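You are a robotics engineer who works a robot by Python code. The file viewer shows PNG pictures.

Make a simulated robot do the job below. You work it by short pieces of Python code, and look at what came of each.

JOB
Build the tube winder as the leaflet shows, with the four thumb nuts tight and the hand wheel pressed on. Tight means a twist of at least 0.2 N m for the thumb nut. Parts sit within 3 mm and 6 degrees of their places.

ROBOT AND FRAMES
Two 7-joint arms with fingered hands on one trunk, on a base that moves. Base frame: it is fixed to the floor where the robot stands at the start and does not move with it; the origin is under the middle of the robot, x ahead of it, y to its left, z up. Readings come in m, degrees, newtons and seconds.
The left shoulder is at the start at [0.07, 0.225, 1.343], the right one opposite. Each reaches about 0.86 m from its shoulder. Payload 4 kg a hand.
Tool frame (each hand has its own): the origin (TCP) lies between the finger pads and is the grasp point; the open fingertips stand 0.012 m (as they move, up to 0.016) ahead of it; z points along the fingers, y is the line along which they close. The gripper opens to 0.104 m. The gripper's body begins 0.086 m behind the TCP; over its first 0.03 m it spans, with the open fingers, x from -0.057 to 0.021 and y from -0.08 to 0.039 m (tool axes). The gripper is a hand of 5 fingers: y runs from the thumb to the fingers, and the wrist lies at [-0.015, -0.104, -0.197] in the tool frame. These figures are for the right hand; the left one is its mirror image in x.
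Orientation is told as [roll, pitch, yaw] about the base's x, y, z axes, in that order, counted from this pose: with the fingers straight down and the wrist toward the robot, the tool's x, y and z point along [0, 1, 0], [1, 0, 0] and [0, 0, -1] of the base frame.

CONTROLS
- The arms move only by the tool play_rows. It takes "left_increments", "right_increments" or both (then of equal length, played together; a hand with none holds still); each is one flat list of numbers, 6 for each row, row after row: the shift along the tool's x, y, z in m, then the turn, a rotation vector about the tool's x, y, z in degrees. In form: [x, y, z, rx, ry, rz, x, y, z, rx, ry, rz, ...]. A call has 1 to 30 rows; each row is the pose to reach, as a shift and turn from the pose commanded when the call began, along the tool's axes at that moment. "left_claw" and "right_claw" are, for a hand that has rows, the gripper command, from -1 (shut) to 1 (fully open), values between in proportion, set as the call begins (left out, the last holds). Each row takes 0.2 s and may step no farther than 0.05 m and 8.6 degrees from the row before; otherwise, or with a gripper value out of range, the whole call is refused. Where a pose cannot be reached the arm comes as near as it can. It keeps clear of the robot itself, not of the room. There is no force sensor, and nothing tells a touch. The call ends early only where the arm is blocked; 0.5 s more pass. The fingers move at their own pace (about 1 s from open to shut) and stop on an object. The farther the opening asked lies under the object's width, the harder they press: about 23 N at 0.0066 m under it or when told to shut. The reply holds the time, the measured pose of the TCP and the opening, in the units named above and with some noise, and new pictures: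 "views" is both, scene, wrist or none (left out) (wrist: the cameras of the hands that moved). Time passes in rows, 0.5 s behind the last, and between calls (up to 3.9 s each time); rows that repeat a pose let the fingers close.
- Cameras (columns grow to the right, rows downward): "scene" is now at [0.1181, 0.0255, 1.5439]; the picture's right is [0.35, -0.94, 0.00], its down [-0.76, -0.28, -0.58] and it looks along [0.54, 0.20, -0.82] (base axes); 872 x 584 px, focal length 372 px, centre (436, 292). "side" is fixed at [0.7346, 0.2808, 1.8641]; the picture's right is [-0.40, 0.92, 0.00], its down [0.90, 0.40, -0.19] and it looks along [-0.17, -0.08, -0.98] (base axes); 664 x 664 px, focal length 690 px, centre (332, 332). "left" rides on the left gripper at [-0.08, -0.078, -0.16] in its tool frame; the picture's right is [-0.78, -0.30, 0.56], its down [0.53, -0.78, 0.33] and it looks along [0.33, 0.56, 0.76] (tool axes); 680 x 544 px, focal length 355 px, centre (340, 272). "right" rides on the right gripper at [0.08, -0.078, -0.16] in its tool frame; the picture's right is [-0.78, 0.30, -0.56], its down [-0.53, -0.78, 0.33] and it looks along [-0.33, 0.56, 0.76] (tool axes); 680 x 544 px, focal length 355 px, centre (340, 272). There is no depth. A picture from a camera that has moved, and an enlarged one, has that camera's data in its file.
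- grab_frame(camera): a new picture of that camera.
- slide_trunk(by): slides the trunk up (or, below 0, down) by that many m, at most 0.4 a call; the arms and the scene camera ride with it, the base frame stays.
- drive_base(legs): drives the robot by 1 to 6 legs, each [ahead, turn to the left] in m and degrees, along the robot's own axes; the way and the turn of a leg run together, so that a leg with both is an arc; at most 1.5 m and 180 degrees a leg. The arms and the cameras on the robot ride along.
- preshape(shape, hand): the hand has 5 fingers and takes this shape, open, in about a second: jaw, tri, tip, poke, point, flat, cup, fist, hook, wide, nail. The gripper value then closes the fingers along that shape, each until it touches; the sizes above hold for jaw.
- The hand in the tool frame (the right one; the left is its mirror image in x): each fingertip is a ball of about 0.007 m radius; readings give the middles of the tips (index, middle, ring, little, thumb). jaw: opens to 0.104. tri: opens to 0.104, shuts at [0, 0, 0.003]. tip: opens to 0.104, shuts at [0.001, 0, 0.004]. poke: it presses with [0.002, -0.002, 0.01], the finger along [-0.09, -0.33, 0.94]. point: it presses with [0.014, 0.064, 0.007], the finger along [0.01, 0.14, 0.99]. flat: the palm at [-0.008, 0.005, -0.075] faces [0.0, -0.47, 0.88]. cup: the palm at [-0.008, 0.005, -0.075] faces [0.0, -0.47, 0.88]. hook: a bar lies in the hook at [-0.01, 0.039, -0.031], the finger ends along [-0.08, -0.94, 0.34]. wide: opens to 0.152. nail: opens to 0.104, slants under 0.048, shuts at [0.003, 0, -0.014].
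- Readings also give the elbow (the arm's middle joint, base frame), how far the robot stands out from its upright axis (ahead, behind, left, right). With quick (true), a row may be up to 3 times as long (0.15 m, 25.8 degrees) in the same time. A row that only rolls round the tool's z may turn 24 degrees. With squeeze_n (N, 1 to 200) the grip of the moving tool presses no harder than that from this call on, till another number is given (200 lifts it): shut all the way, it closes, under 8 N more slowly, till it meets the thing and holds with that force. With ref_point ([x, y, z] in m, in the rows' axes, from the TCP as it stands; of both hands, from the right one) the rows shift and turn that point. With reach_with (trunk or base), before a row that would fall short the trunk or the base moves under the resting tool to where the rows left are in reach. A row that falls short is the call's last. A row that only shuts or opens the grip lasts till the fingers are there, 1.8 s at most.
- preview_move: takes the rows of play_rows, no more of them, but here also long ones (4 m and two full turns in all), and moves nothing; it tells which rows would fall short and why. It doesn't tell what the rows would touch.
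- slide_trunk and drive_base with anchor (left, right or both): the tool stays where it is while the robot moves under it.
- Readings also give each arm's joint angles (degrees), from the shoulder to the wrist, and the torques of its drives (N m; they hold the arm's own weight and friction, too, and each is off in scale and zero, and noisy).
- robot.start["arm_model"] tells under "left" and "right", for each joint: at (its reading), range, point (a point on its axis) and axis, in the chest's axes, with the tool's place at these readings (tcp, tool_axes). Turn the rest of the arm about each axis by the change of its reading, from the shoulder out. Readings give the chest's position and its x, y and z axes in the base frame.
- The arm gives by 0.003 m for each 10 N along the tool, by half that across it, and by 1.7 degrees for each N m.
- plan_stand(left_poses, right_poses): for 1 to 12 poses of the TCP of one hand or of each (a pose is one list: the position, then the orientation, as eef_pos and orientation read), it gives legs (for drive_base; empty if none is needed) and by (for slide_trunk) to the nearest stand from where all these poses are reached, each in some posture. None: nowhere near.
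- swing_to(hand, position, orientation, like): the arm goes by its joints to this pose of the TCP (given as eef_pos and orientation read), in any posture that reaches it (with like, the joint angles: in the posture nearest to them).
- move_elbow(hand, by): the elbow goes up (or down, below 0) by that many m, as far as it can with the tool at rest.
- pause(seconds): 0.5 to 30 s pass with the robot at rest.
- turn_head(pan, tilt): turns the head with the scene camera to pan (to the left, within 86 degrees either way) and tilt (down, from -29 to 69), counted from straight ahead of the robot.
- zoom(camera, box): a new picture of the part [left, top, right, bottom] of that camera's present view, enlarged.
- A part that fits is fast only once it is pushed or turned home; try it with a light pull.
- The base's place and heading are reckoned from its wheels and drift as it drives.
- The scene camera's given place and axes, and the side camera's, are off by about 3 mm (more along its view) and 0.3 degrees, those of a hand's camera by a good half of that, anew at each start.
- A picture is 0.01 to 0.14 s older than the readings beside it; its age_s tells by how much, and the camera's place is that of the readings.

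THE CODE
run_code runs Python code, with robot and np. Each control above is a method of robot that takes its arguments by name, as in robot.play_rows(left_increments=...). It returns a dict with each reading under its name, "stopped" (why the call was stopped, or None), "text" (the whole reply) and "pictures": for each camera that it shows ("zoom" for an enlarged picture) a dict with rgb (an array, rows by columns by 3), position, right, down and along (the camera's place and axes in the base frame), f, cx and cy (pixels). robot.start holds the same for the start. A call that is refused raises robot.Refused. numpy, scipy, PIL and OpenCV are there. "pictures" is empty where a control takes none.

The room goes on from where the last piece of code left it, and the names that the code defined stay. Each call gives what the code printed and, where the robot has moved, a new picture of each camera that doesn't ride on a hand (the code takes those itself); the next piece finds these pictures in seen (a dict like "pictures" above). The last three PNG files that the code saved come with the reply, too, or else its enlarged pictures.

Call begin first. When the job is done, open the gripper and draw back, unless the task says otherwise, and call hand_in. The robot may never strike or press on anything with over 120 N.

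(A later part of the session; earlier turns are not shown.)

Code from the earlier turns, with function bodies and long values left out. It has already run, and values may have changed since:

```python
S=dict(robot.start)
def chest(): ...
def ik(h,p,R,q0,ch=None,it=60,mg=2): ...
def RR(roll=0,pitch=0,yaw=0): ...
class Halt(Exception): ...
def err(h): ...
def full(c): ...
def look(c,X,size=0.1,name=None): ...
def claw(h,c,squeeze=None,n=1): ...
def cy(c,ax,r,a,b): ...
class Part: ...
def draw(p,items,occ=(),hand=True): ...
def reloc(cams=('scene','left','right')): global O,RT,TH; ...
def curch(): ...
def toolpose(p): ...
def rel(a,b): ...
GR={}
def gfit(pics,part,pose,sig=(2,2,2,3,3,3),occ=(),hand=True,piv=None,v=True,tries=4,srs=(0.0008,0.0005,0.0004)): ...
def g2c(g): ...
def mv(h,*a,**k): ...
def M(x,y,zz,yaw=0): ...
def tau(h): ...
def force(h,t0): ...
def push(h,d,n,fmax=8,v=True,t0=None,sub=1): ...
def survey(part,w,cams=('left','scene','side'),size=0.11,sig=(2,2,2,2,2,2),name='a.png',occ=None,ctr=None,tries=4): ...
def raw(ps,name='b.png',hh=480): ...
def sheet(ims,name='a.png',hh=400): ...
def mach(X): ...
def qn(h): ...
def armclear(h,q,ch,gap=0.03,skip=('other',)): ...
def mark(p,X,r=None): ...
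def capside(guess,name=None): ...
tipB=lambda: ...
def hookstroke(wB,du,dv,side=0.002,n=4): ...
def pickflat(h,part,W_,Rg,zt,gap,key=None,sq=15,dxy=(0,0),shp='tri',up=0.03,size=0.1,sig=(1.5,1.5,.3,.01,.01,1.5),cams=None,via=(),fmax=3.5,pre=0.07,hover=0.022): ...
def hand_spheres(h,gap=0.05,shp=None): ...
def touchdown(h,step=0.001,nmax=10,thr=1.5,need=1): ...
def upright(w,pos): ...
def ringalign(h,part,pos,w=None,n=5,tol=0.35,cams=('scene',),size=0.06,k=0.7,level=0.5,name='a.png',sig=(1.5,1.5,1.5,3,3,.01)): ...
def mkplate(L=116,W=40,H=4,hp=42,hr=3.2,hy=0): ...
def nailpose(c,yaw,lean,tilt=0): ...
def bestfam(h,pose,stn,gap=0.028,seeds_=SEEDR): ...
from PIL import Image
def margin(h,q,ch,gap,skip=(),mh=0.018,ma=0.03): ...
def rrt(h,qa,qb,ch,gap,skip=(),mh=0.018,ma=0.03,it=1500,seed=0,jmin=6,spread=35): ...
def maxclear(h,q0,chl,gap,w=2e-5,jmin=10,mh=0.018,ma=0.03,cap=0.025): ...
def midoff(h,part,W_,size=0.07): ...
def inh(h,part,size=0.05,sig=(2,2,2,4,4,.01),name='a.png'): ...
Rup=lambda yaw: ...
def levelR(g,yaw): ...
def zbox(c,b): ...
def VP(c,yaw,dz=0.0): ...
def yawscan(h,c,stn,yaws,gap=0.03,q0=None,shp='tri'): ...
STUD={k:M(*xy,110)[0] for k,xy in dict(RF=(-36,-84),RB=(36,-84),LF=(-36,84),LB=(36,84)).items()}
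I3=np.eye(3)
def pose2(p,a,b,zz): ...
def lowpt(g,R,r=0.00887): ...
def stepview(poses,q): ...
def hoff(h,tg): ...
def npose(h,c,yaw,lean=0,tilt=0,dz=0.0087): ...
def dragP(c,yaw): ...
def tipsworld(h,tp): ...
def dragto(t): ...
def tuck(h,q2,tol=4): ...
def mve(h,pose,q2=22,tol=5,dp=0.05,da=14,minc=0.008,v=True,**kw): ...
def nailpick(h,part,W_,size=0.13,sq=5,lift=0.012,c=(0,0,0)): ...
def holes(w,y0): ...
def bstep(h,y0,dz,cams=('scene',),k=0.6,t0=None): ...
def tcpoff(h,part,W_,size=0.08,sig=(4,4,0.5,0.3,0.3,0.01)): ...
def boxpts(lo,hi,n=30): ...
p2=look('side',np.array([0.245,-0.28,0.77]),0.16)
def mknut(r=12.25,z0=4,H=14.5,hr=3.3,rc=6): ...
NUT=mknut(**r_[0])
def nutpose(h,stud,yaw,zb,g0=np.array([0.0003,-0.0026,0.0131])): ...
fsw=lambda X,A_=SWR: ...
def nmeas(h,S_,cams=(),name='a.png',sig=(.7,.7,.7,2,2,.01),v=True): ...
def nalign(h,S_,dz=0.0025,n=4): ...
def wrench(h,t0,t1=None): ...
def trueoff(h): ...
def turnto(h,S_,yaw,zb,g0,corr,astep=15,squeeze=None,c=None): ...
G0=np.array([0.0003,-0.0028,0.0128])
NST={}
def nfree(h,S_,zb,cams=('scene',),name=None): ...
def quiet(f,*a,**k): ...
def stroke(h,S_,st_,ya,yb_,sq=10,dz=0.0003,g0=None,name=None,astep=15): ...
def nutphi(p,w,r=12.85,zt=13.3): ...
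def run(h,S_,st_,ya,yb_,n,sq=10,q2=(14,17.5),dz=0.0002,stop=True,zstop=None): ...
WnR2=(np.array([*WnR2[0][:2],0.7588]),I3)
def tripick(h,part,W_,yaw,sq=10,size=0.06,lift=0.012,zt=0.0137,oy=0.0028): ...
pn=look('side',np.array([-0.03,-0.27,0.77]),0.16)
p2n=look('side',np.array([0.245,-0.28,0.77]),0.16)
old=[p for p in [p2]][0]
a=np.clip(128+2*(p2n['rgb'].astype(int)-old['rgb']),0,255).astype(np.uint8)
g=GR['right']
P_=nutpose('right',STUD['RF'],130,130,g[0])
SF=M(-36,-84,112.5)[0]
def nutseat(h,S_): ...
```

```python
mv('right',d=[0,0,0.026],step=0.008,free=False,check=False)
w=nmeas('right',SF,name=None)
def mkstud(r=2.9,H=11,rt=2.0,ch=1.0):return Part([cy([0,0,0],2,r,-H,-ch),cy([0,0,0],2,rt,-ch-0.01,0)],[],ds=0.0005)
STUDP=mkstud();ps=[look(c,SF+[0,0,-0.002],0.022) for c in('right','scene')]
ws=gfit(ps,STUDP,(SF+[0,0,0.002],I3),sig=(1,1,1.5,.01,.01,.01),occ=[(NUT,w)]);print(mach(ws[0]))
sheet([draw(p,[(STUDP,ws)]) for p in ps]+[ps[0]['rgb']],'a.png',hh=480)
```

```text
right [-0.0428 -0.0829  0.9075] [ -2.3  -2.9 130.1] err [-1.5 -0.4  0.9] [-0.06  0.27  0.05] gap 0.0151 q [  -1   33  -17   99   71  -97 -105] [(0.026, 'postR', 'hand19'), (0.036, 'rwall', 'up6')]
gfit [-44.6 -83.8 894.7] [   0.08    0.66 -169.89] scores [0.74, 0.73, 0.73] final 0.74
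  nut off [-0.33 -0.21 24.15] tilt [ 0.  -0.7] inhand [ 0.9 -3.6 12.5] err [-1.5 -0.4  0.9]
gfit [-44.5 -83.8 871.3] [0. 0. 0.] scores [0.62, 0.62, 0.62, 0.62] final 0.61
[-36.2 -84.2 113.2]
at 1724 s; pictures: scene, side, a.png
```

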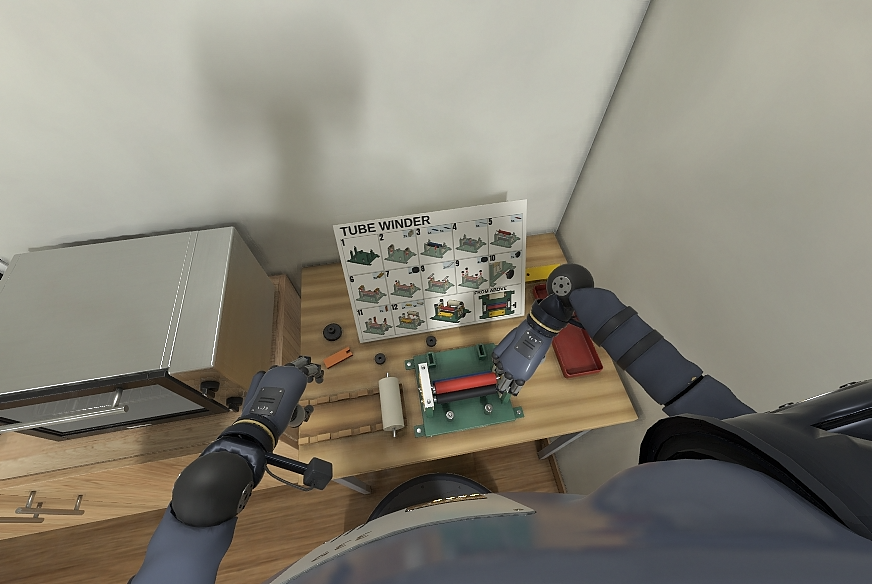

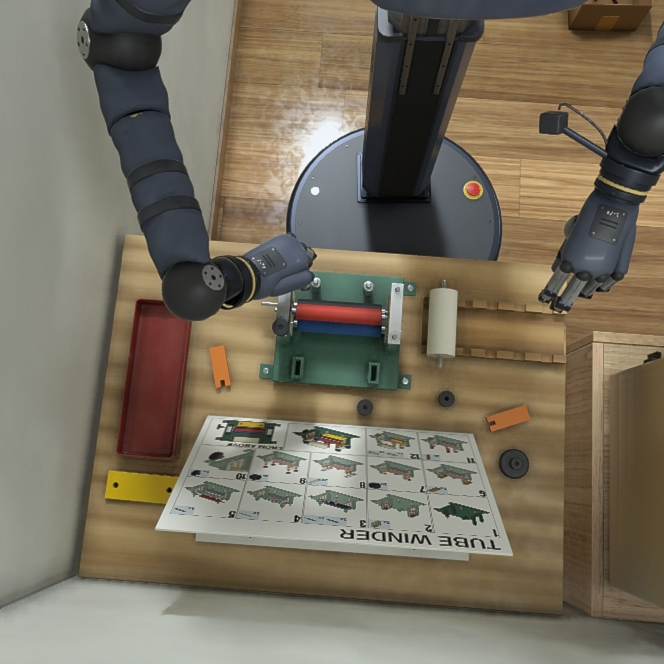

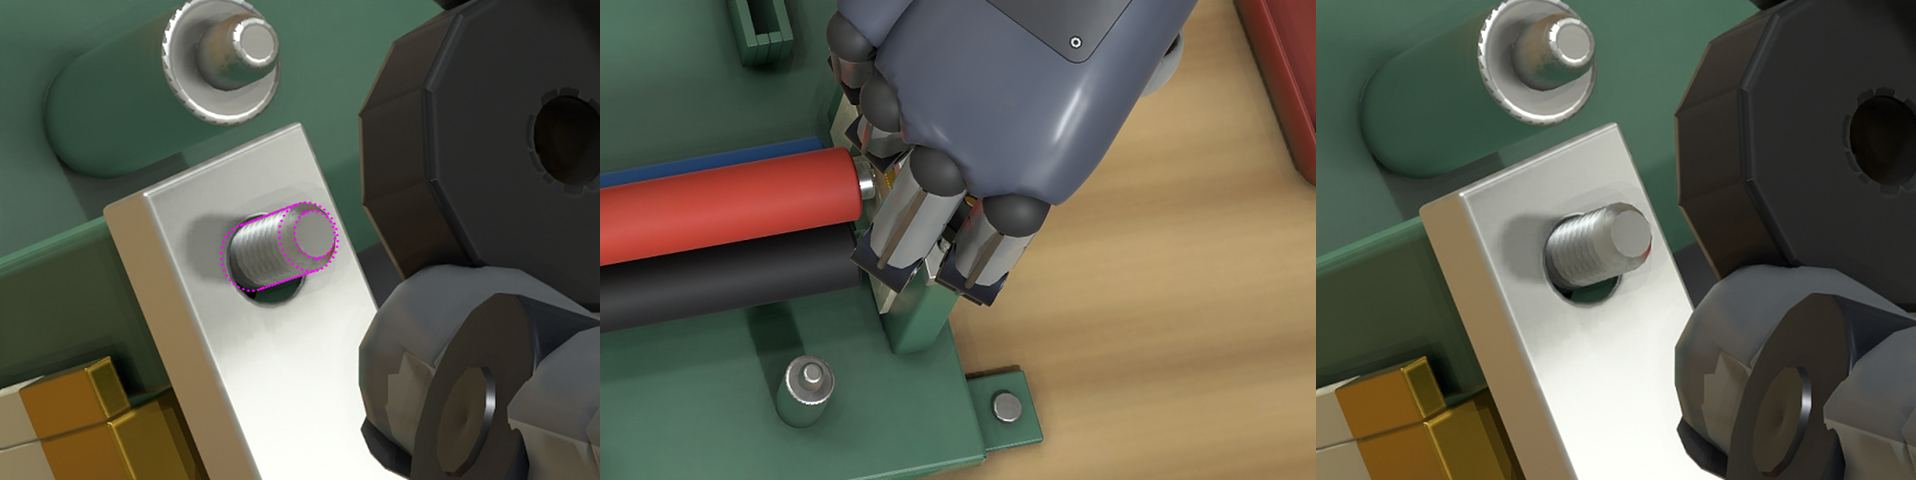

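```python
def nutseat(h,S_,bias=(0,0),dz0=0.0045):
    S2=S_+[bias[0],bias[1],0];w=quiet(nalign,h,S2,dz0);w=nmeas(h,S_);t0=tau(h);tries=[(0,0),(0,-0.001),(0.001,0),(-0.001,0),(0,0.001)];k=0
    for i in range(24):
        tg=S2[:2]+tries[k];d=(tg-w[0][:2])*0.5;push(h,[d[0],d[1],-0.0015],1,fmax=99,v=False);F=force(h,t0);z0=w[0][2];w=quiet(nmeas,h,S_);zz=(w[0][2]-S_[2])*1000
        print(((w[0]-S_)*1000).round(2),np.degrees(np.cross([0,0,1],w[1][:,2]))[:2].round(1),'F',np.round(F,1),err(h)[0])
        stall=z0-w[0][2]<0.0006
        if zz<-2.5:
            if F[2]>3.5 or stall and err(h)[0][2]>1:return w
        elif F[2]>3.5 and stall:
            k+=1
            if k==len(tries):raise Halt('not entering')
            push(h,[0,0,0.0035],1,fmax=99,v=False);w=quiet(nmeas,h,S_);d=S2[:2]+tries[k]-w[0][:2];push(h,[d[0],d[1],0],1,fmax=99,v=False);w=quiet(nmeas,h,S_);print('retry',k)
    raise Halt('no seat')
w=nutseat('right',SF,bias=(-0.0002,-0.0011))
```

```text
gfit [-44.2 -85.  875.5] [  -0.32   -0.49 -169.96] scores [0.68, 0.67, 0.67] final 0.67
  nut off [-0.   -1.4   4.96] tilt [0.2 0.5] inhand [ 0.9 -3.4 12.5] err [-1.   0.7  0. ]
[-0.12 -1.52  3.51] [0.3 0.4] F [-0.9 -1.6  0.9] [-1.2  0.2  0.5]
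[ 0.54 -0.24  1.28] [-0.7  1.4] F [-0.6 -2.6  2.6] [0.9 1.1 0.1]
[-0.5  -1.53 -0.11] [0.4 0. ] F [ 1.5 -1.7  1.4] [0.3 0.  0.5]
[-0.02 -1.47 -1.83] [-0.2  0.8] F [ 0.  -3.4  1.5] [ 1.1 -0.   0. ]
[ 0.6  -1.11 -3.98] [-2.4  0. ] F [ 2.5 -4.2  0.7] [1.  0.2 0.3]
[ 0.48 -0.92 -4.13] [-2.4 -0.1] F [ 4.9 -1.2  2.1] [1.3 0.1 1.5]
at 1728 s; pictures: scene, side, a.png
```

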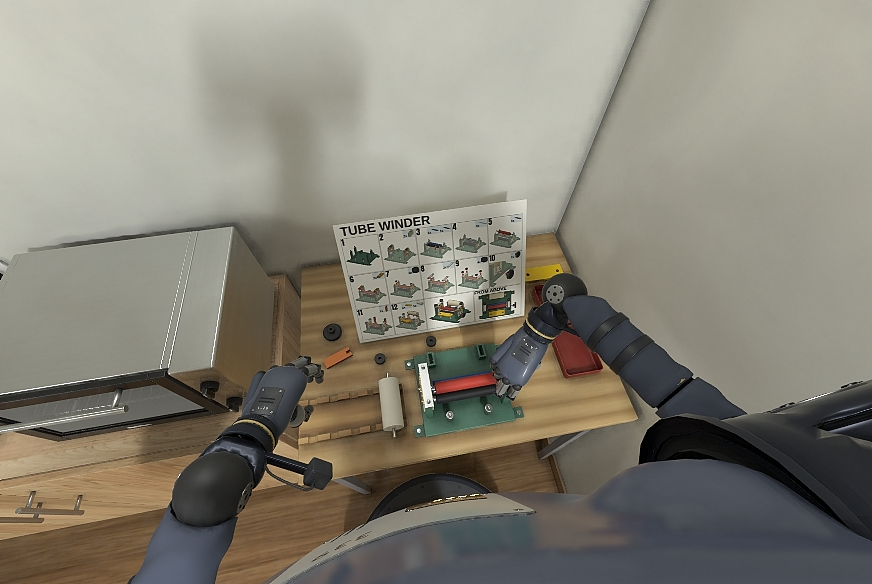

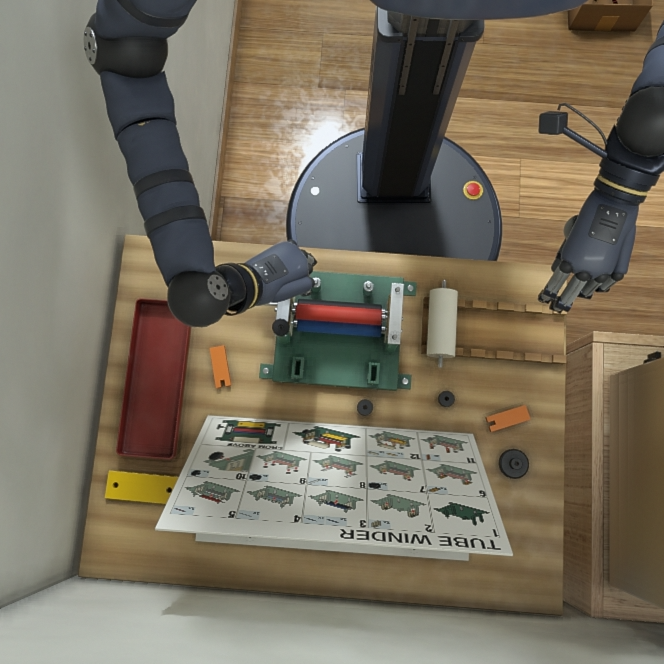

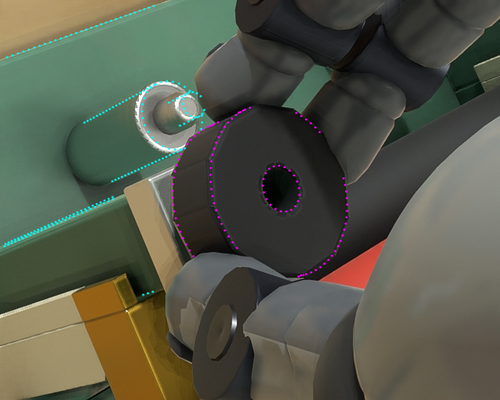

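```python
def firststroke(h,S_,key,ya,yb_):
    w=quiet(nmeas,h,S_,name=None);co=quiet(trueoff,h);e=err(h)[0][2];g0=GR[h][0].copy()
    turnto(h,w[0],yb_,w[0][2]-0.0008,g0,lambda y_:co,astep=10);w=nmeas(h,S_,name=None)
    claw(h,g2c(0.040),n=2);w=nfree(h,S_,w[0][2],name='a.png');print(mach(w[0]),qn(h).round())
    NST[key]=dict(g0=G0*([1,1,1] if h=='right' else [-1,1,1]),zb=w[0][2],ca=co*[1,1,0],cb=quiet(trueoff,h),n=1,phi=nutphi(survey.pics[0],w)[0])
firststroke('right',SF,'RF',130,42)
run('right',SF,NST['RF'],130,42,3,q2=(12,15),stop=False,dz=0.00025)
```

```text
gfit [-44.5 -83.6 865.6] [  1.74  -0.86 102.25] scores [0.64, 0.63, 0.62] final 0.64
  nut off [-0.3   0.05 -4.95] tilt [0.5 1.9] inhand [ 0.7 -3.4 12.6] err [-1.2  1.1  1. ]
gfit [-44.4 -83.6 866. ] [ 0.43 -0.37 -0.  ] scores [0.73, 0.72] final 0.71
[-36.2 -84.  107.9] [-29.  12.   5. 114.  39. -57. -45.]
2 z 107.8 xy [-0.3  0.2] tilt [1.  0.2] gap 0.0185 0.0156 F [ 5.1  0.7 -1.7] Mz 0.46 t7 0.13 tipx [ 8.7 -8.3 -0.4] q2 14.0 t 1738
    phi 26.1 0.17 short by (mod 30) 2.2 moved (mod 30) -4.2
3 z 107.4 xy [-0.2  0.1] tilt [0.8 0.1] gap 0.0167 0.016 F [ 1.5 -2.4 -1.8] Mz 0.293 t7 0.16 tipx [ 8.3 -8.8 -1.1] q2 16.0 t 1744
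    phi 1.8 0.21 short by (mod 30) 3.7 moved (mod 30) -5.7
Traceback (most recent call last):
  File "code331", line 7, in <module>
    run('right',SF,NST['RF'],130,42,3,q2=(12,15),stop=False,dz=0.00025)
    ~~~^^^^^^^^^^^^^^^^^^^^^^^^^^^^^^^^^^^^^^^^^^^^^^^^^^^^^^^^^^^^^^^^
  File "code321", line 4, in run
    w,W_=stroke(h,S_,st_,ya,yb_,sq=sq,dz=dz);ph,c=nutphi(survey.pics[0],w);p0=st_.get('phi');st_['phi']=ph;st_['w']=w
         ~~~~~~^^^^^^^^^^^^^^^^^^^^^^^^^^^^^
  File "code318", line 10, in stroke
    turnto(h,S_,ya,st_['zb'],g0,cf,astep=20)
    ~~~~~~^^^^^^^^^^^^^^^^^^^^^^^^^^^^^^^^^^
  File "code317", line 17, in turnto
    if mn<0.015 or e>1e-3:raise Halt('arm %.3f %.4f'%(mn,e))
                          ^^^^^^^^^^^^^^^^^^^^^^^^^^^^^^^^^^
Halt: arm 0.013 0.0000
at 1744 s; pictures: scene, side, a.png
```

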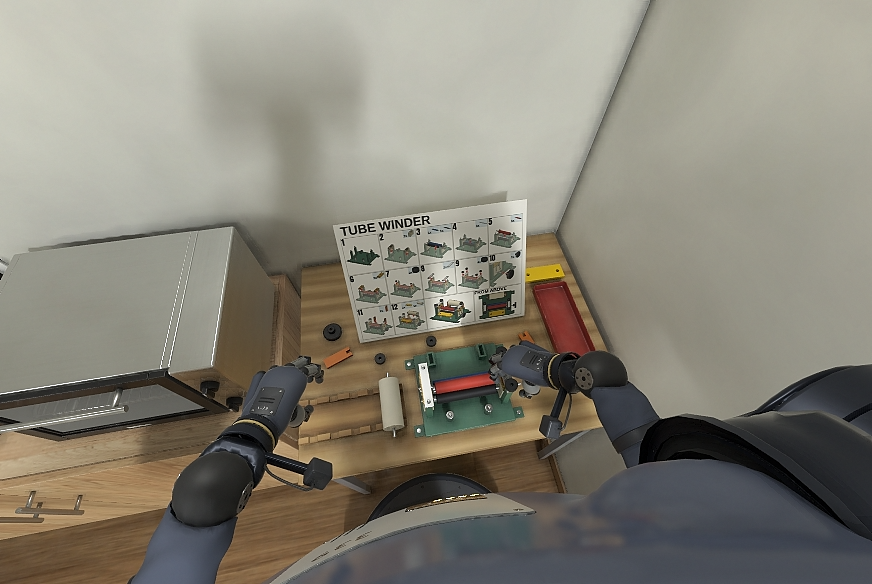

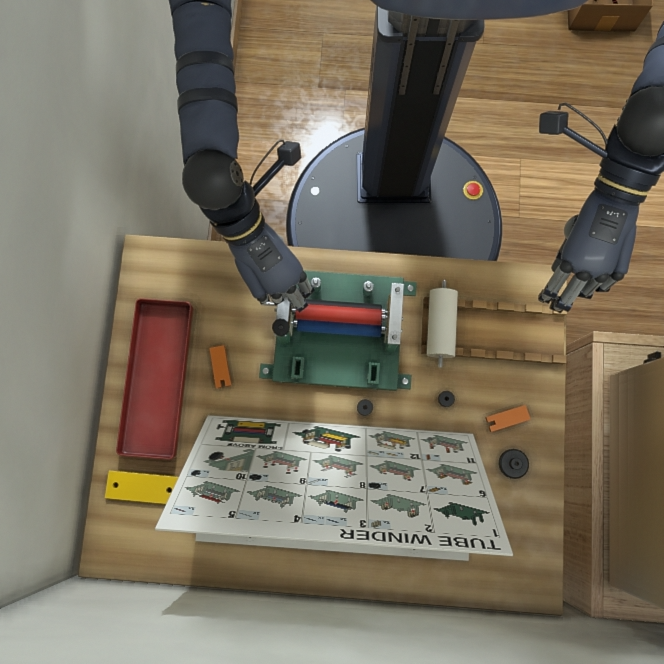

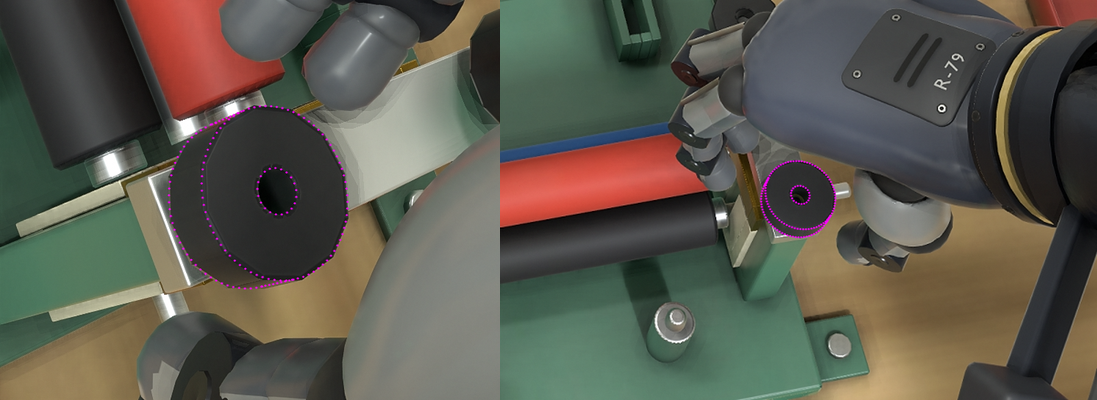

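```python
def stroke(h,S_,st_,ya,yb_,sq=10,dz=0.0003,g0=None,name=None,astep=15,vision=True):
    g0=st_['g0'];cf=lambda y:st_['ca']+(st_['cb']-st_['ca'])*np.clip((y-ya)/(yb_-ya),0,1)
    if 'mid' in st_:
        ym,qm,qmax=st_['mid']
        if qn(h)[1]>qmax or st_.get('always'):turnto(h,S_,ym,st_['zb'],g0,cf,astep=20);tuck(h,qm,1.5)
    turnto(h,S_,ya,st_['zb'],g0,cf,astep=20)
    if vision:ca=quiet(trueoff,h);st_['ca']=0.5*(st_['ca']+ca)
    gap=claw(h,-1,squeeze=sq,n=1)
    turnto(h,S_,yb_,st_['zb']-dz,g0,cf,astep=astep)
    t1=tau(h);gap2=S[h+'_finger_gap'];ft=np.array(S[h+'_fingertips'])
    claw(h,g2c(0.040),n=1);W_=wrench(h,tau(h),t1);st_['n']+=1;defl=(ft[4,0]-ft[[0,1],0].mean())*1000*(-1 if h=='right' else -1);st_['defl']=defl;s=''
    w=None;st_['zb']-=dz
    if vision:
        cb=quiet(trueoff,h);st_['cb']=0.5*(st_['cb']+cb)
        w=quiet(nfree,h,S_,st_['zb'],name=name);st_['zb']=0.3*st_['zb']+0.7*w[0][2];ph,c=nutphi(survey.pics[0],w);st_['w']=w
        s='z %.1f xy %s phi %.1f (was %s)'%(mach(w[0])[2],((w[0]-S_)[:2]*1000).round(1),ph,st_.get('phi'));st_['phi']=ph
    else:st_['phi']=None
    print(st_['n'],'gap',gap,gap2,'F',W_[:3].round(1),'Mz',W_[5].round(2),'t7',round(t1[6],2),'thumb',round(defl,1),'q2',qn(h)[1].round(),s)
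    return w,W_
def run(h,S_,st_,ya,yb_,n,sq=10,dz=0.00024,ev=3,dstop=5):
    for i in range(n):
        w,W_=stroke(h,S_,st_,ya,yb_,sq=sq,dz=dz,vision=(i%ev==ev-1 or i==n-1))
        if abs(st_['defl'])>dstop:break
    if w is None:w=quiet(nfree,h,S_,st_['zb']);st_['w']=w;st_['zb']=w[0][2];st_['phi']=nutphi(survey.pics[0],w)[0];print('z',mach(w[0]),st_['phi'])
    sheet([draw(p,[(NUT,w)]) for p in survey.pics],'a.png')
q=qn('right')
for y in range(45,131,10):q,e=ik('right',*nutpose('right',SF,y,107),q,chest());print(y,q.round(),armclear('right',q,chest()))
NST['RF']['mid']=(62,22,14.5)
run('right',SF,NST['RF'],130,44,6)
```

```text
45 [-29.  18.   2. 114.  41. -55. -43.] (0.051, 'torso', 'up3')
55 [-27.  23.  -1. 112.  48. -57. -50.] (0.066, 'torso', 'up3')
65 [-24.  28.  -4. 110.  55. -60. -57.] (0.05, 'rwall', 'up6')
75 [-20.  32.  -7. 108.  60. -63. -65.] (0.034, 'rwall', 'up6')
85 [-16.  34. -11. 105.  65. -67. -73.] (0.024, 'rwall', 'up6')
95 [-12.  36. -14. 103.  68. -72. -80.] (0.019, 'rwall', 'up6')
105 [ -7.  37. -18. 101.  70. -76. -87.] (0.017, 'rwall', 'up6')
115 [ -3.  38. -22.  99.  71. -81. -93.] (0.017, 'rwall', 'up6')
125 [   1.   38.  -26.   97.   71.  -86. -100.] (0.02, 'rwall', 'up6')
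4 gap 0.0142 0.0144 F [ 3.   2.4 -2.5] Mz 0.09 t7 0.03 thumb 1.1 q2 15.0 
5 gap 0.0142 0.0145 F [ 4.6  0.7 -3.7] Mz 0.35 t7 0.1 thumb 1.3 q2 14.0 
6 gap 0.0179 0.0149 F [ 6.6  3.4 -2.4] Mz 0.36 t7 0.1 thumb -0.4 q2 14.0 z 106.6 xy [-0.3  0. ] phi 13.2 (was None)
7 gap 0.019 0.0172 F [ 4.1  2.5 -3.5] Mz 0.47 t7 0.05 thumb 0.2 q2 16.0 
8 gap 0.02 0.0179 F [ 3.6  3.9 -2.8] Mz 0.4 t7 0.02 thumb 0.2 q2 14.0 
9 gap 0.0164 0.016 F [ 2.   5.5 -1.5] Mz 0.06 t7 -0.09 thumb -0.3 q2 15.0 z 105.6 xy [-0.1  0.1] phi 2.5 (was None)
at 1789 s; pictures: scene, side, a.png
```

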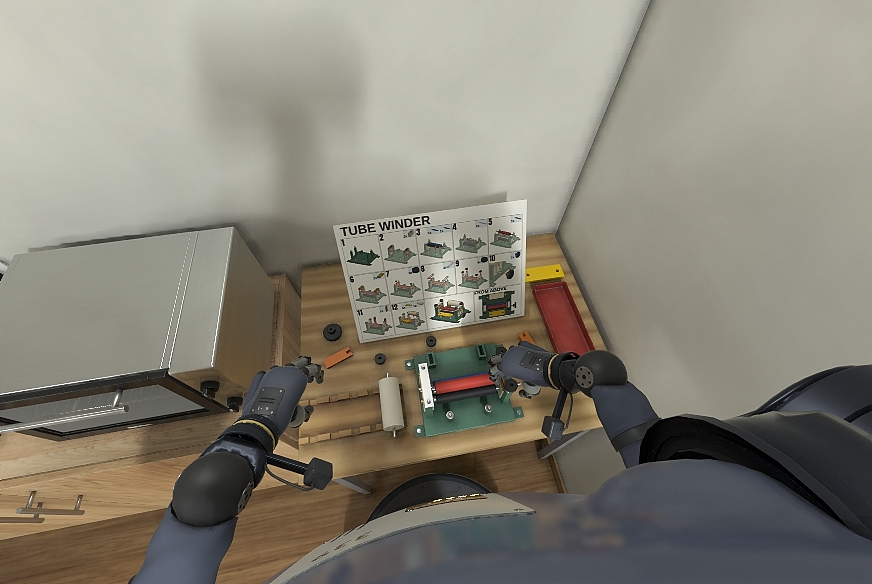

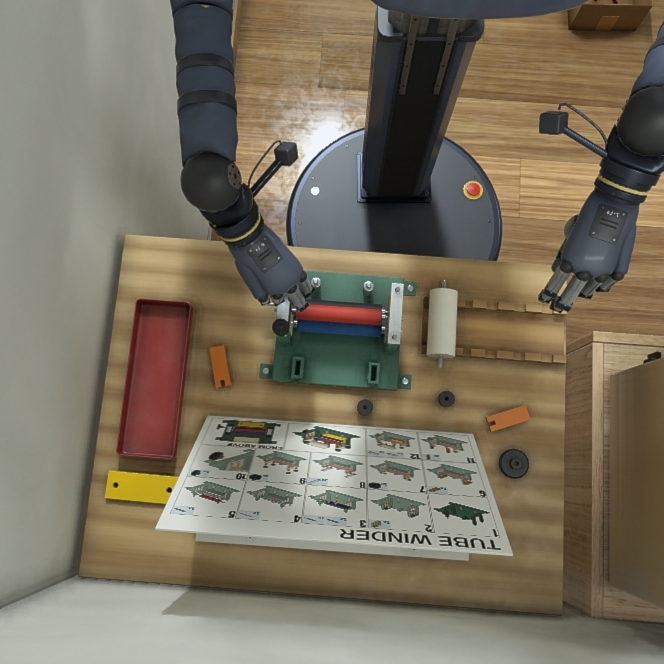

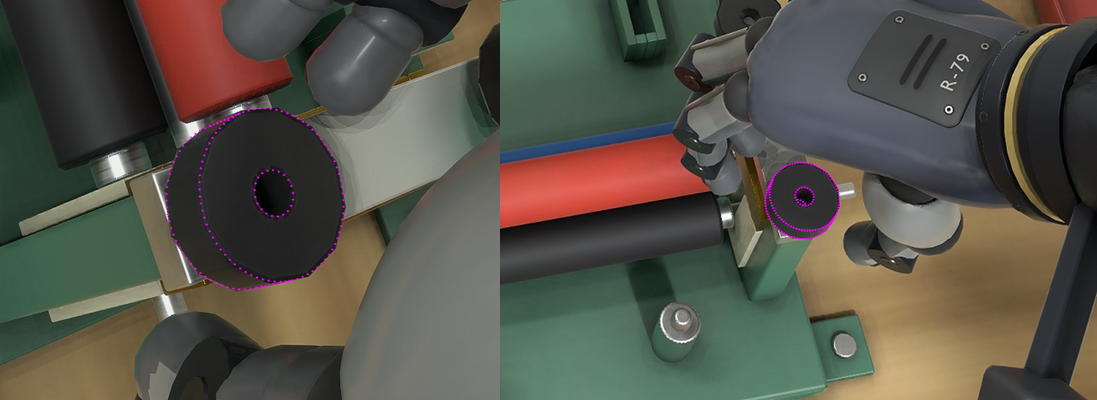

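```python
run('right',SF,NST['RF'],130,44,12)
```

```text
10 gap 0.0172 0.0153 F [-0.  -0.6 -2.9] Mz 0.15 t7 0.14 thumb 0.8 q2 14.0 
11 gap 0.0172 0.0155 F [-0.1  2.4 -2.4] Mz -0.25 t7 0.02 thumb 1.0 q2 15.0 
12 gap 0.0196 0.0157 F [-2.4  0.6 -1. ] Mz -0.38 t7 0.08 thumb 0.0 q2 13.0 z 105.0 xy [-0.1  0. ] phi 24.2 (was None)
13 gap 0.0139 0.0139 F [-3.4 12.2 -4.2] Mz 0.1 t7 -0.13 thumb 2.8 q2 14.0 
14 gap 0.0201 0.0181 F [-0.6 11.9 -4.3] Mz 0.13 t7 -0.04 thumb 2.0 q2 16.0 
15 gap 0.0195 0.0177 F [-5.7 10.6 -2. ] Mz -0.14 t7 -0.21 thumb 2.4 q2 13.0 z 104.5 xy [-0.2  0. ] phi 11.4 (was None)
16 gap 0.0182 0.0168 F [-3.1 10.7 -3.9] Mz -0.1 t7 -0.04 thumb 0.4 q2 15.0 
17 gap 0.0177 0.0155 F [ 1.  12.3 -2.6] Mz 0.34 t7 0.08 thumb 7.3 q2 16.0 
z [-36.2 -83.9 104.1] 12.0
at 1845 s; pictures: scene, side, a.png
```

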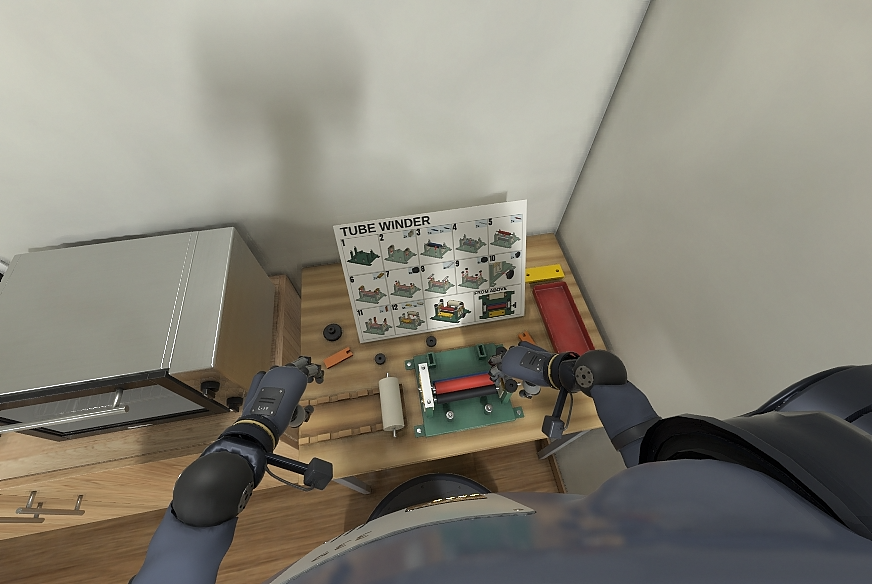

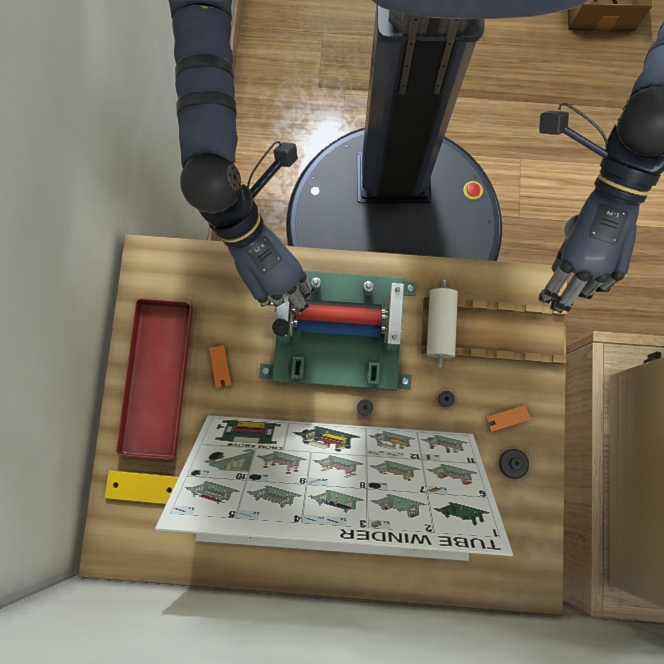

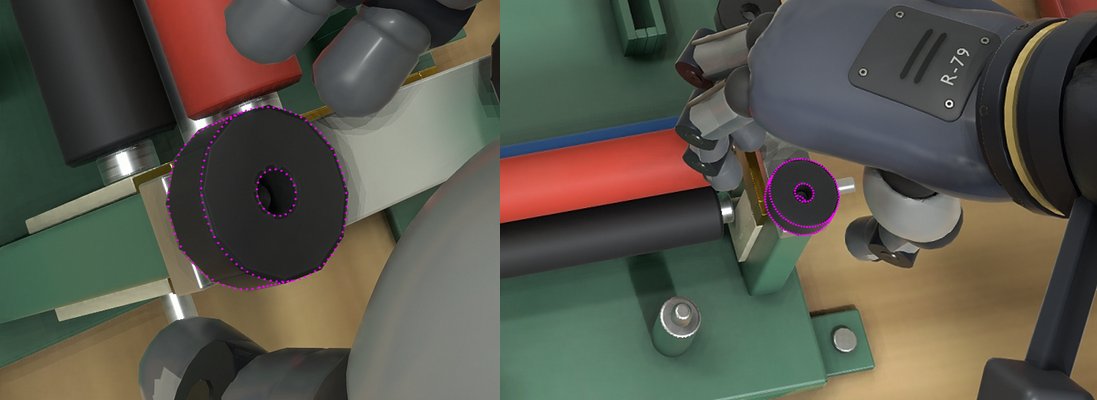

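```python
import inspect
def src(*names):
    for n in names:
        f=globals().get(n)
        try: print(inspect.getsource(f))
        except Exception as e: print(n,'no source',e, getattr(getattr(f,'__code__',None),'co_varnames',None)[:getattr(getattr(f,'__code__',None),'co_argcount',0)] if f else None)
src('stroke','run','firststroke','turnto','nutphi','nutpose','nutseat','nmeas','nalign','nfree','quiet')
print(NST)
```

```text
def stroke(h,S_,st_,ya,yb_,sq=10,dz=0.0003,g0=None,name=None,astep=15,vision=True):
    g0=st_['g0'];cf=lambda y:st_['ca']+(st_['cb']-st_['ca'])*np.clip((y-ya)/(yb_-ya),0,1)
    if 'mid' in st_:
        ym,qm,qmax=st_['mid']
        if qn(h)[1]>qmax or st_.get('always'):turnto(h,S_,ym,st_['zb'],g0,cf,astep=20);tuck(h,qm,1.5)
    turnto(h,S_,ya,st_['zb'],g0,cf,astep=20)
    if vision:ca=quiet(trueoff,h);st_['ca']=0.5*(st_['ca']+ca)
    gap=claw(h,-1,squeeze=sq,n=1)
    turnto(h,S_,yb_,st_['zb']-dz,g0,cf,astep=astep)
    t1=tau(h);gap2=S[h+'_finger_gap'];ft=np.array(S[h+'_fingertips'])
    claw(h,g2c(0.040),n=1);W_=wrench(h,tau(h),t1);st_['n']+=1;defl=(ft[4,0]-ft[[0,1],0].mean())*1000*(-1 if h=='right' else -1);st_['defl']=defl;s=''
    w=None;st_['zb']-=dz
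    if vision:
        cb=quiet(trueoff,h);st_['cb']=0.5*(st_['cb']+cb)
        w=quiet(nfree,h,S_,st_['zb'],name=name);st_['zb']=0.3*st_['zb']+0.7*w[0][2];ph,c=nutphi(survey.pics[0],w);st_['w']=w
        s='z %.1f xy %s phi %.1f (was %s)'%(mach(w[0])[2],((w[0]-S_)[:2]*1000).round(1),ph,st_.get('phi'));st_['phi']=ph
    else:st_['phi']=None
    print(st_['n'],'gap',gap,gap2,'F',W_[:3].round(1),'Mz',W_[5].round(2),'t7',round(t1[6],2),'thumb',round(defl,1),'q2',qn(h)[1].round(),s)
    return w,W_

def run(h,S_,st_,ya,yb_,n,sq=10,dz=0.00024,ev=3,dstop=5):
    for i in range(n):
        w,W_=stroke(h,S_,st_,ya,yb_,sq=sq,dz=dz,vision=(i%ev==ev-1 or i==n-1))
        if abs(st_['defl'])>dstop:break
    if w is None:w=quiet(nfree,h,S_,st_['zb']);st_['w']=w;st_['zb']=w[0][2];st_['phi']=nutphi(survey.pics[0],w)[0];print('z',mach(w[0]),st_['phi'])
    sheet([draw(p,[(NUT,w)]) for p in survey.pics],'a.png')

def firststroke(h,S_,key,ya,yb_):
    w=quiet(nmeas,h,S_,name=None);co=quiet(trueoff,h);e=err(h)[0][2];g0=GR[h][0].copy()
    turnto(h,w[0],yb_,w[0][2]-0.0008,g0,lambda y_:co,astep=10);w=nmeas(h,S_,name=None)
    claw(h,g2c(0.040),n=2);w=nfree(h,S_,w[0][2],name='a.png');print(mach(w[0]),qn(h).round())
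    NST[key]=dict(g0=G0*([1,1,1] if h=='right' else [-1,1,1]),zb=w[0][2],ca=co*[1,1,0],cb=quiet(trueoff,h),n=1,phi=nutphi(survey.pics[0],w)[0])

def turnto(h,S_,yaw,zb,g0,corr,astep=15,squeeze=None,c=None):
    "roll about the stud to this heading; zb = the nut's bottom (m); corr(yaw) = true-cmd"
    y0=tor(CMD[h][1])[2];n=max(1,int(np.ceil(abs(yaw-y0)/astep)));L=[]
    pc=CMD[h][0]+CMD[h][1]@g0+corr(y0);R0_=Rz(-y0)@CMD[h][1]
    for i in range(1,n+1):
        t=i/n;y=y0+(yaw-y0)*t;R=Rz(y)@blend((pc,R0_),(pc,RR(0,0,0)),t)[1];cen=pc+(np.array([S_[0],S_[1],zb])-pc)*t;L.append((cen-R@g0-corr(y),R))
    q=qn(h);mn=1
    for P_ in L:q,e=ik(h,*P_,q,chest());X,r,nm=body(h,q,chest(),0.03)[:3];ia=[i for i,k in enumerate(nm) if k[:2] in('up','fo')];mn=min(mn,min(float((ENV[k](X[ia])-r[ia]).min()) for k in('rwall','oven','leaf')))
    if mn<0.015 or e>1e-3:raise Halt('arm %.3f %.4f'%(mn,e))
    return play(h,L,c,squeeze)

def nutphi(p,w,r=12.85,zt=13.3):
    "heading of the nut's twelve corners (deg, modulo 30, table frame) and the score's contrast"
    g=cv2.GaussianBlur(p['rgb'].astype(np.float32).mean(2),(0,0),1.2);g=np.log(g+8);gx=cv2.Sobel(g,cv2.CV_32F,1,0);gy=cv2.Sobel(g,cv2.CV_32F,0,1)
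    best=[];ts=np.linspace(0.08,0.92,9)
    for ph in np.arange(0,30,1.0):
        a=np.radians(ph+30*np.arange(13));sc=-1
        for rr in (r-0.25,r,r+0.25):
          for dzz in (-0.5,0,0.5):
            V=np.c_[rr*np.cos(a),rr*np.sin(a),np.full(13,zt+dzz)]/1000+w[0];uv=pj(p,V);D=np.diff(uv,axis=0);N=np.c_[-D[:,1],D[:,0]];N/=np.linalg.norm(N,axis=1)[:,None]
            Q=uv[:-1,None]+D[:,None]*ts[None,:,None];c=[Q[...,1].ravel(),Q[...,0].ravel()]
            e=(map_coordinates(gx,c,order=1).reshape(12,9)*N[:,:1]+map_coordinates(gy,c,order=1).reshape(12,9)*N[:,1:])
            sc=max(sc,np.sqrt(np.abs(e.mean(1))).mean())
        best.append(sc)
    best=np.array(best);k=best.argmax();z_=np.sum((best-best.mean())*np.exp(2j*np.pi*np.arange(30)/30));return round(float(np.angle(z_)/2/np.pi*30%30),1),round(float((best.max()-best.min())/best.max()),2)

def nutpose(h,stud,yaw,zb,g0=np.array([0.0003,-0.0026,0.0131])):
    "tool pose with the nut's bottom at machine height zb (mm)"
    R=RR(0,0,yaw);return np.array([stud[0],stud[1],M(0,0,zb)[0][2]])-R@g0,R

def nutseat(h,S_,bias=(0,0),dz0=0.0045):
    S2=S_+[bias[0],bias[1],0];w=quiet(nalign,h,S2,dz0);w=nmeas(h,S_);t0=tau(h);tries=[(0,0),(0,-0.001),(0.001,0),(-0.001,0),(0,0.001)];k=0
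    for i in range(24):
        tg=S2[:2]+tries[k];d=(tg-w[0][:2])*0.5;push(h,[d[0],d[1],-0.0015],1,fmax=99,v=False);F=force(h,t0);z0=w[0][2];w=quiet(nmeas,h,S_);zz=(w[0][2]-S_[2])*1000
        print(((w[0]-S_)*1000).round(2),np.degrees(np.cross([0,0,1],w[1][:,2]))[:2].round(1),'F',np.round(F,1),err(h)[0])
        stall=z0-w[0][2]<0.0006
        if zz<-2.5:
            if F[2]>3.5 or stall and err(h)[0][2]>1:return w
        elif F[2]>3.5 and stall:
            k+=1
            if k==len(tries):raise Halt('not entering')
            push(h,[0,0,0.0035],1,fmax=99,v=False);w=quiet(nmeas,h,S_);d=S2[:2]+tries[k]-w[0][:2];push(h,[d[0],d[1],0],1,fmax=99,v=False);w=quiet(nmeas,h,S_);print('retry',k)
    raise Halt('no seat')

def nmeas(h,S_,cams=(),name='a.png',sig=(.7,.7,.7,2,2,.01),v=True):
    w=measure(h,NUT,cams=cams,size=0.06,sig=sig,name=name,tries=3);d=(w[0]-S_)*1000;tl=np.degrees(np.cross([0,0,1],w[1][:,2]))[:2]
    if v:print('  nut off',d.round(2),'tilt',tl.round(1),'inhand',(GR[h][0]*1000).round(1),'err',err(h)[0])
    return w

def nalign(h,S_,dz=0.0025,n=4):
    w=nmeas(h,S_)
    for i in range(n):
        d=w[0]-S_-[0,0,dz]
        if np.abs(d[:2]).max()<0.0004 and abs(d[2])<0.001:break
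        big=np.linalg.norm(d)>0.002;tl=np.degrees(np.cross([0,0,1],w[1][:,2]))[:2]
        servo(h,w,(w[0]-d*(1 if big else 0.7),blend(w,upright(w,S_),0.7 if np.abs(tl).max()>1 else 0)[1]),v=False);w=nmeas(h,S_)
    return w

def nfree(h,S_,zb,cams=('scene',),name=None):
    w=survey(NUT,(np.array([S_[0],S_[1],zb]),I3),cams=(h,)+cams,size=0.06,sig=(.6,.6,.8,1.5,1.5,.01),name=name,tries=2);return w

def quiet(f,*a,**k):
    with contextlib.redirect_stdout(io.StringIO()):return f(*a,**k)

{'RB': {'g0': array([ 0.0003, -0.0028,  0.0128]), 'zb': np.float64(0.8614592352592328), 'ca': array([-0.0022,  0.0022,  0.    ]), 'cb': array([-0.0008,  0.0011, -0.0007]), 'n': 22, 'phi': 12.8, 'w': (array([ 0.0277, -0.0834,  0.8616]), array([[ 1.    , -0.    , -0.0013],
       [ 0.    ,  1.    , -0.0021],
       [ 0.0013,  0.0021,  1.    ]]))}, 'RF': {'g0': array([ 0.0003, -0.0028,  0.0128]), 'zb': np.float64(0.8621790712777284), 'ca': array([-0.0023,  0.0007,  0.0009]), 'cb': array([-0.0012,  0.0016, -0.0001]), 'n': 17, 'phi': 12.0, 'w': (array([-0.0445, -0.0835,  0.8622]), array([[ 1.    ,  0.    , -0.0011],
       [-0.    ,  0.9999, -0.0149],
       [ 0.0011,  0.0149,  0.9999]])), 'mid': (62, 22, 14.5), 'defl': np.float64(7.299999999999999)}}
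at 1845 s; pictures: none, as the robot has not moved
```

```python
print(curch());reloc(('scene',));print(curch())
print(trueoff('right')*1000, err('right'), qn('right').round())
w=nfree('right',SF,NST['RF']['zb'],name='a.png');print(mach(w[0]),(w[0]-SF)*1000,nutphi(survey.pics[0],w))
raw([full('scene'),full('right')],'b.png',hh=584)
```

```text
[np.float64(-0.37147887919011313), np.float64(0.11146954309613234), np.float64(1.4086999999999996), np.float64(4.909502936583355)]
scene 114 dp [-0.3  0.1  0.4] dr [-0.02  0.04 -0.  ] 0.04
reloc yaw -0.0 t [-0.3  0.1  0. ]
[np.float64(-0.3717304014548991), np.float64(0.11161953652750616), np.float64(1.4086999999999996), np.float64(4.909484371866188)]
[-0.8655  0.5841 -0.1882] (array([-1.7, -0.5, -0.3]), array([0.  , 0.14, 0.14])) [-29.  16.   3. 114.  40. -56. -44.]
gfit [-44.5 -83.6 862.2] [0.65 0.02 0.  ] scores [0.72, 0.72] final 0.73
[-36.3 -84.  104.2] [-0.2701  0.0441 -8.3325] (12.3, 0.23)
at 1845 s; pictures: a.png, b.png
```

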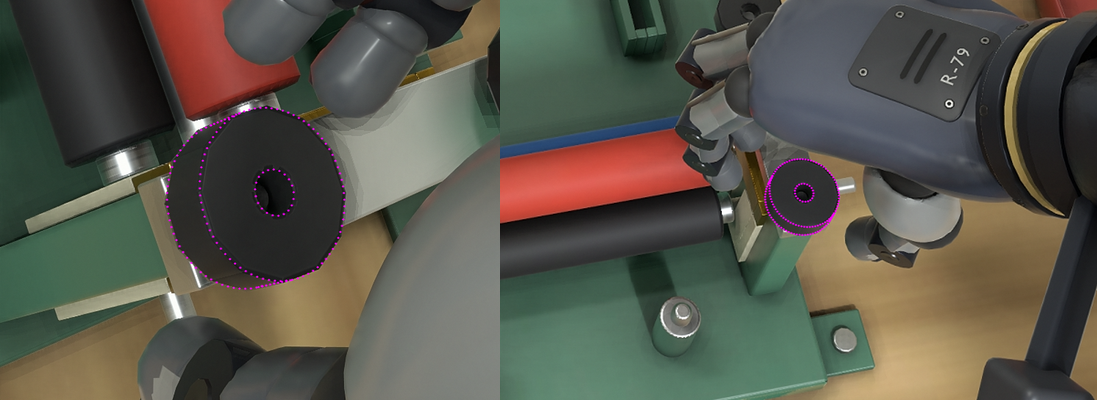

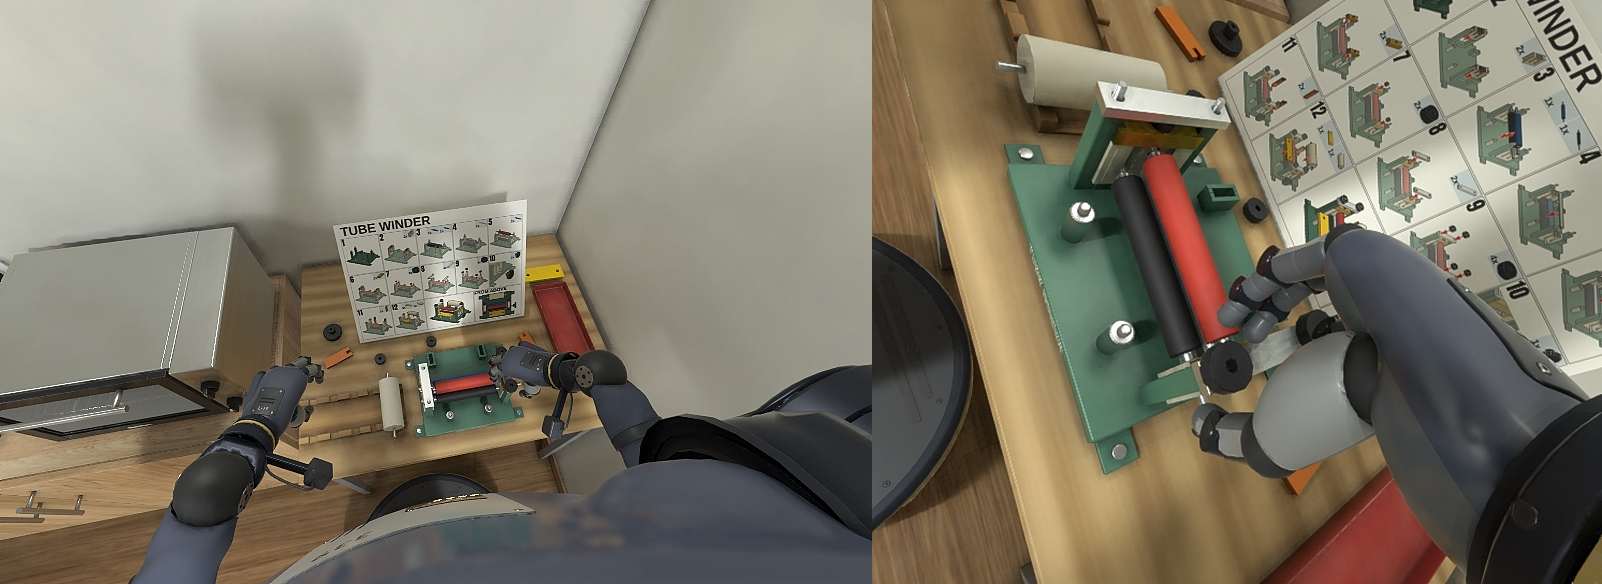

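```python
st_=NST['RF']
print(st_['ca']*1000,st_['cb']*1000)
st_['cb']=np.array([-0.0010,0.0009,-0.0001])
w,W_=stroke('right',SF,st_,130,44,sq=10,dz=0.0002,name='a.png');print(W_.round(2),st_['ca']*1000,st_['cb']*1000)
```

```text
[-2.3049  0.6509  0.9261] [-1.2137  1.6498 -0.0688]
18 gap 0.0168 0.0155 F [-5.9 15.7 -3.3] Mz -0.09 t7 -0.18 thumb -2.4 q2 14.0 z 104.1 xy [-0.3  0.1] phi 5.7 (was 12.0)
[-5.94 15.68 -3.35 -0.74 -0.33 -0.09] [-2.2968  0.5991  1.1087] [-1.0094  0.754   0.0719]
at 1852 s; pictures: scene, side, a.png
```

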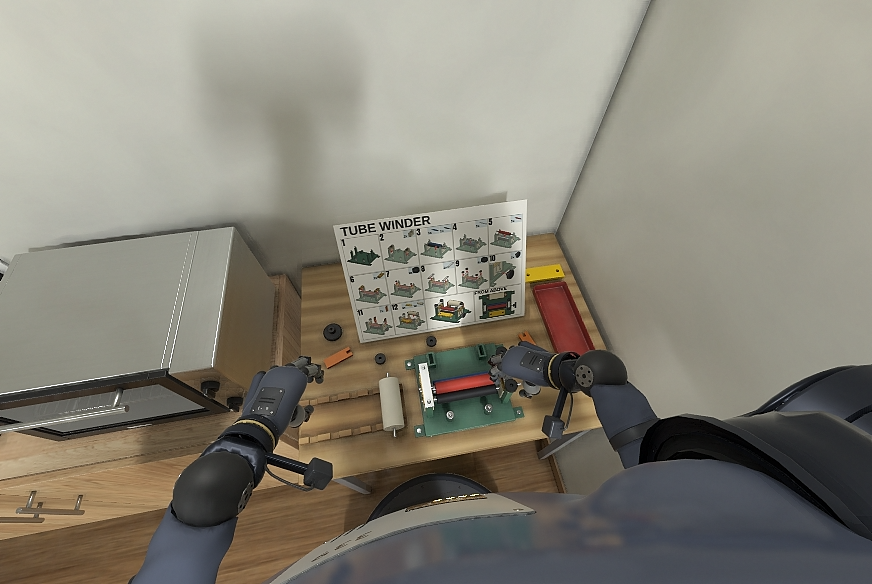

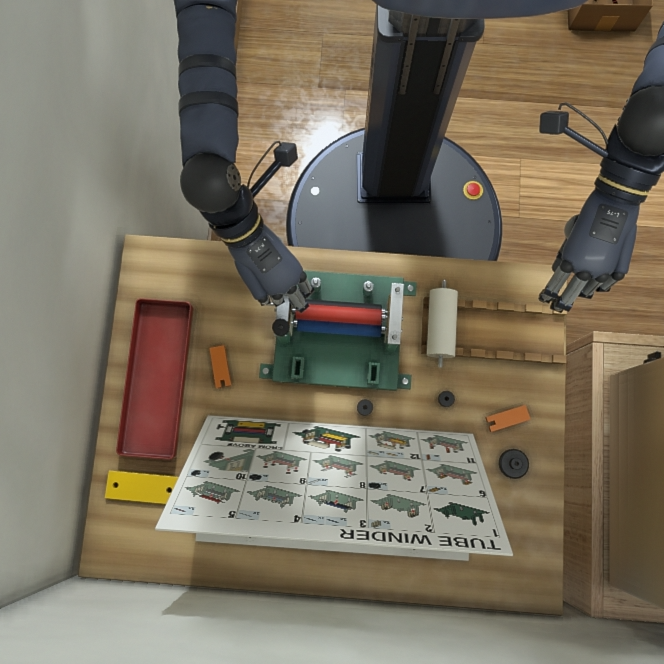

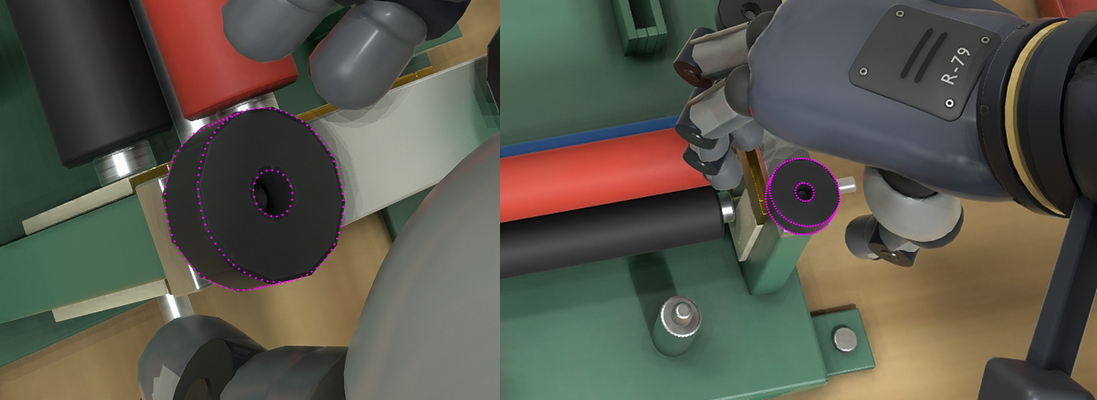

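```python
h='right';st_=NST['RF'];ya,yb_=130,44;g0=st_['g0'];cf=lambda y:st_['ca']+(st_['cb']-st_['ca'])*np.clip((y-ya)/(yb_-ya),0,1)
turnto(h,SF,62,st_['zb'],g0,cf,astep=20);tuck(h,22,1.5)
turnto(h,SF,ya,st_['zb'],g0,cf,astep=20)
print(trueoff(h)*1000,err(h));t0=tau(h);ims=[look('right',SF,0.08),look('scene',SF,0.1)]
print(claw(h,-1,squeeze=10,n=2),np.array(S[h+'_fingertips'])[[0,1,4]].tolist(),wrench(h,t0).round(2),err(h)[0])
tp=toolpose(full(h));print('nut in tool',rel(tp,(st_['w'][0],I3))[0]*1000)
ims+=[look('right',SF,0.08),look('scene',SF,0.1)];sheet(ims,'a.png',hh=480)
```

```text
[-0.476   0.3169  0.563 ] (array([ 1.9, -0.1, -1.1]), array([0.29, 0.12, 0.24]))
0.0164 [[0.0096, 0.0144, 0.004], [-0.0086, 0.0128, 0.004], [-0.0001, -0.0198, 0.0035]] [-1.34 -0.42  1.42  0.03 -0.53 -0.22] [1.2 1.3 0.7]
nut in tool [ 2.1843 -0.8566 12.7964]
at 1857 s; pictures: scene, side, a.png
```

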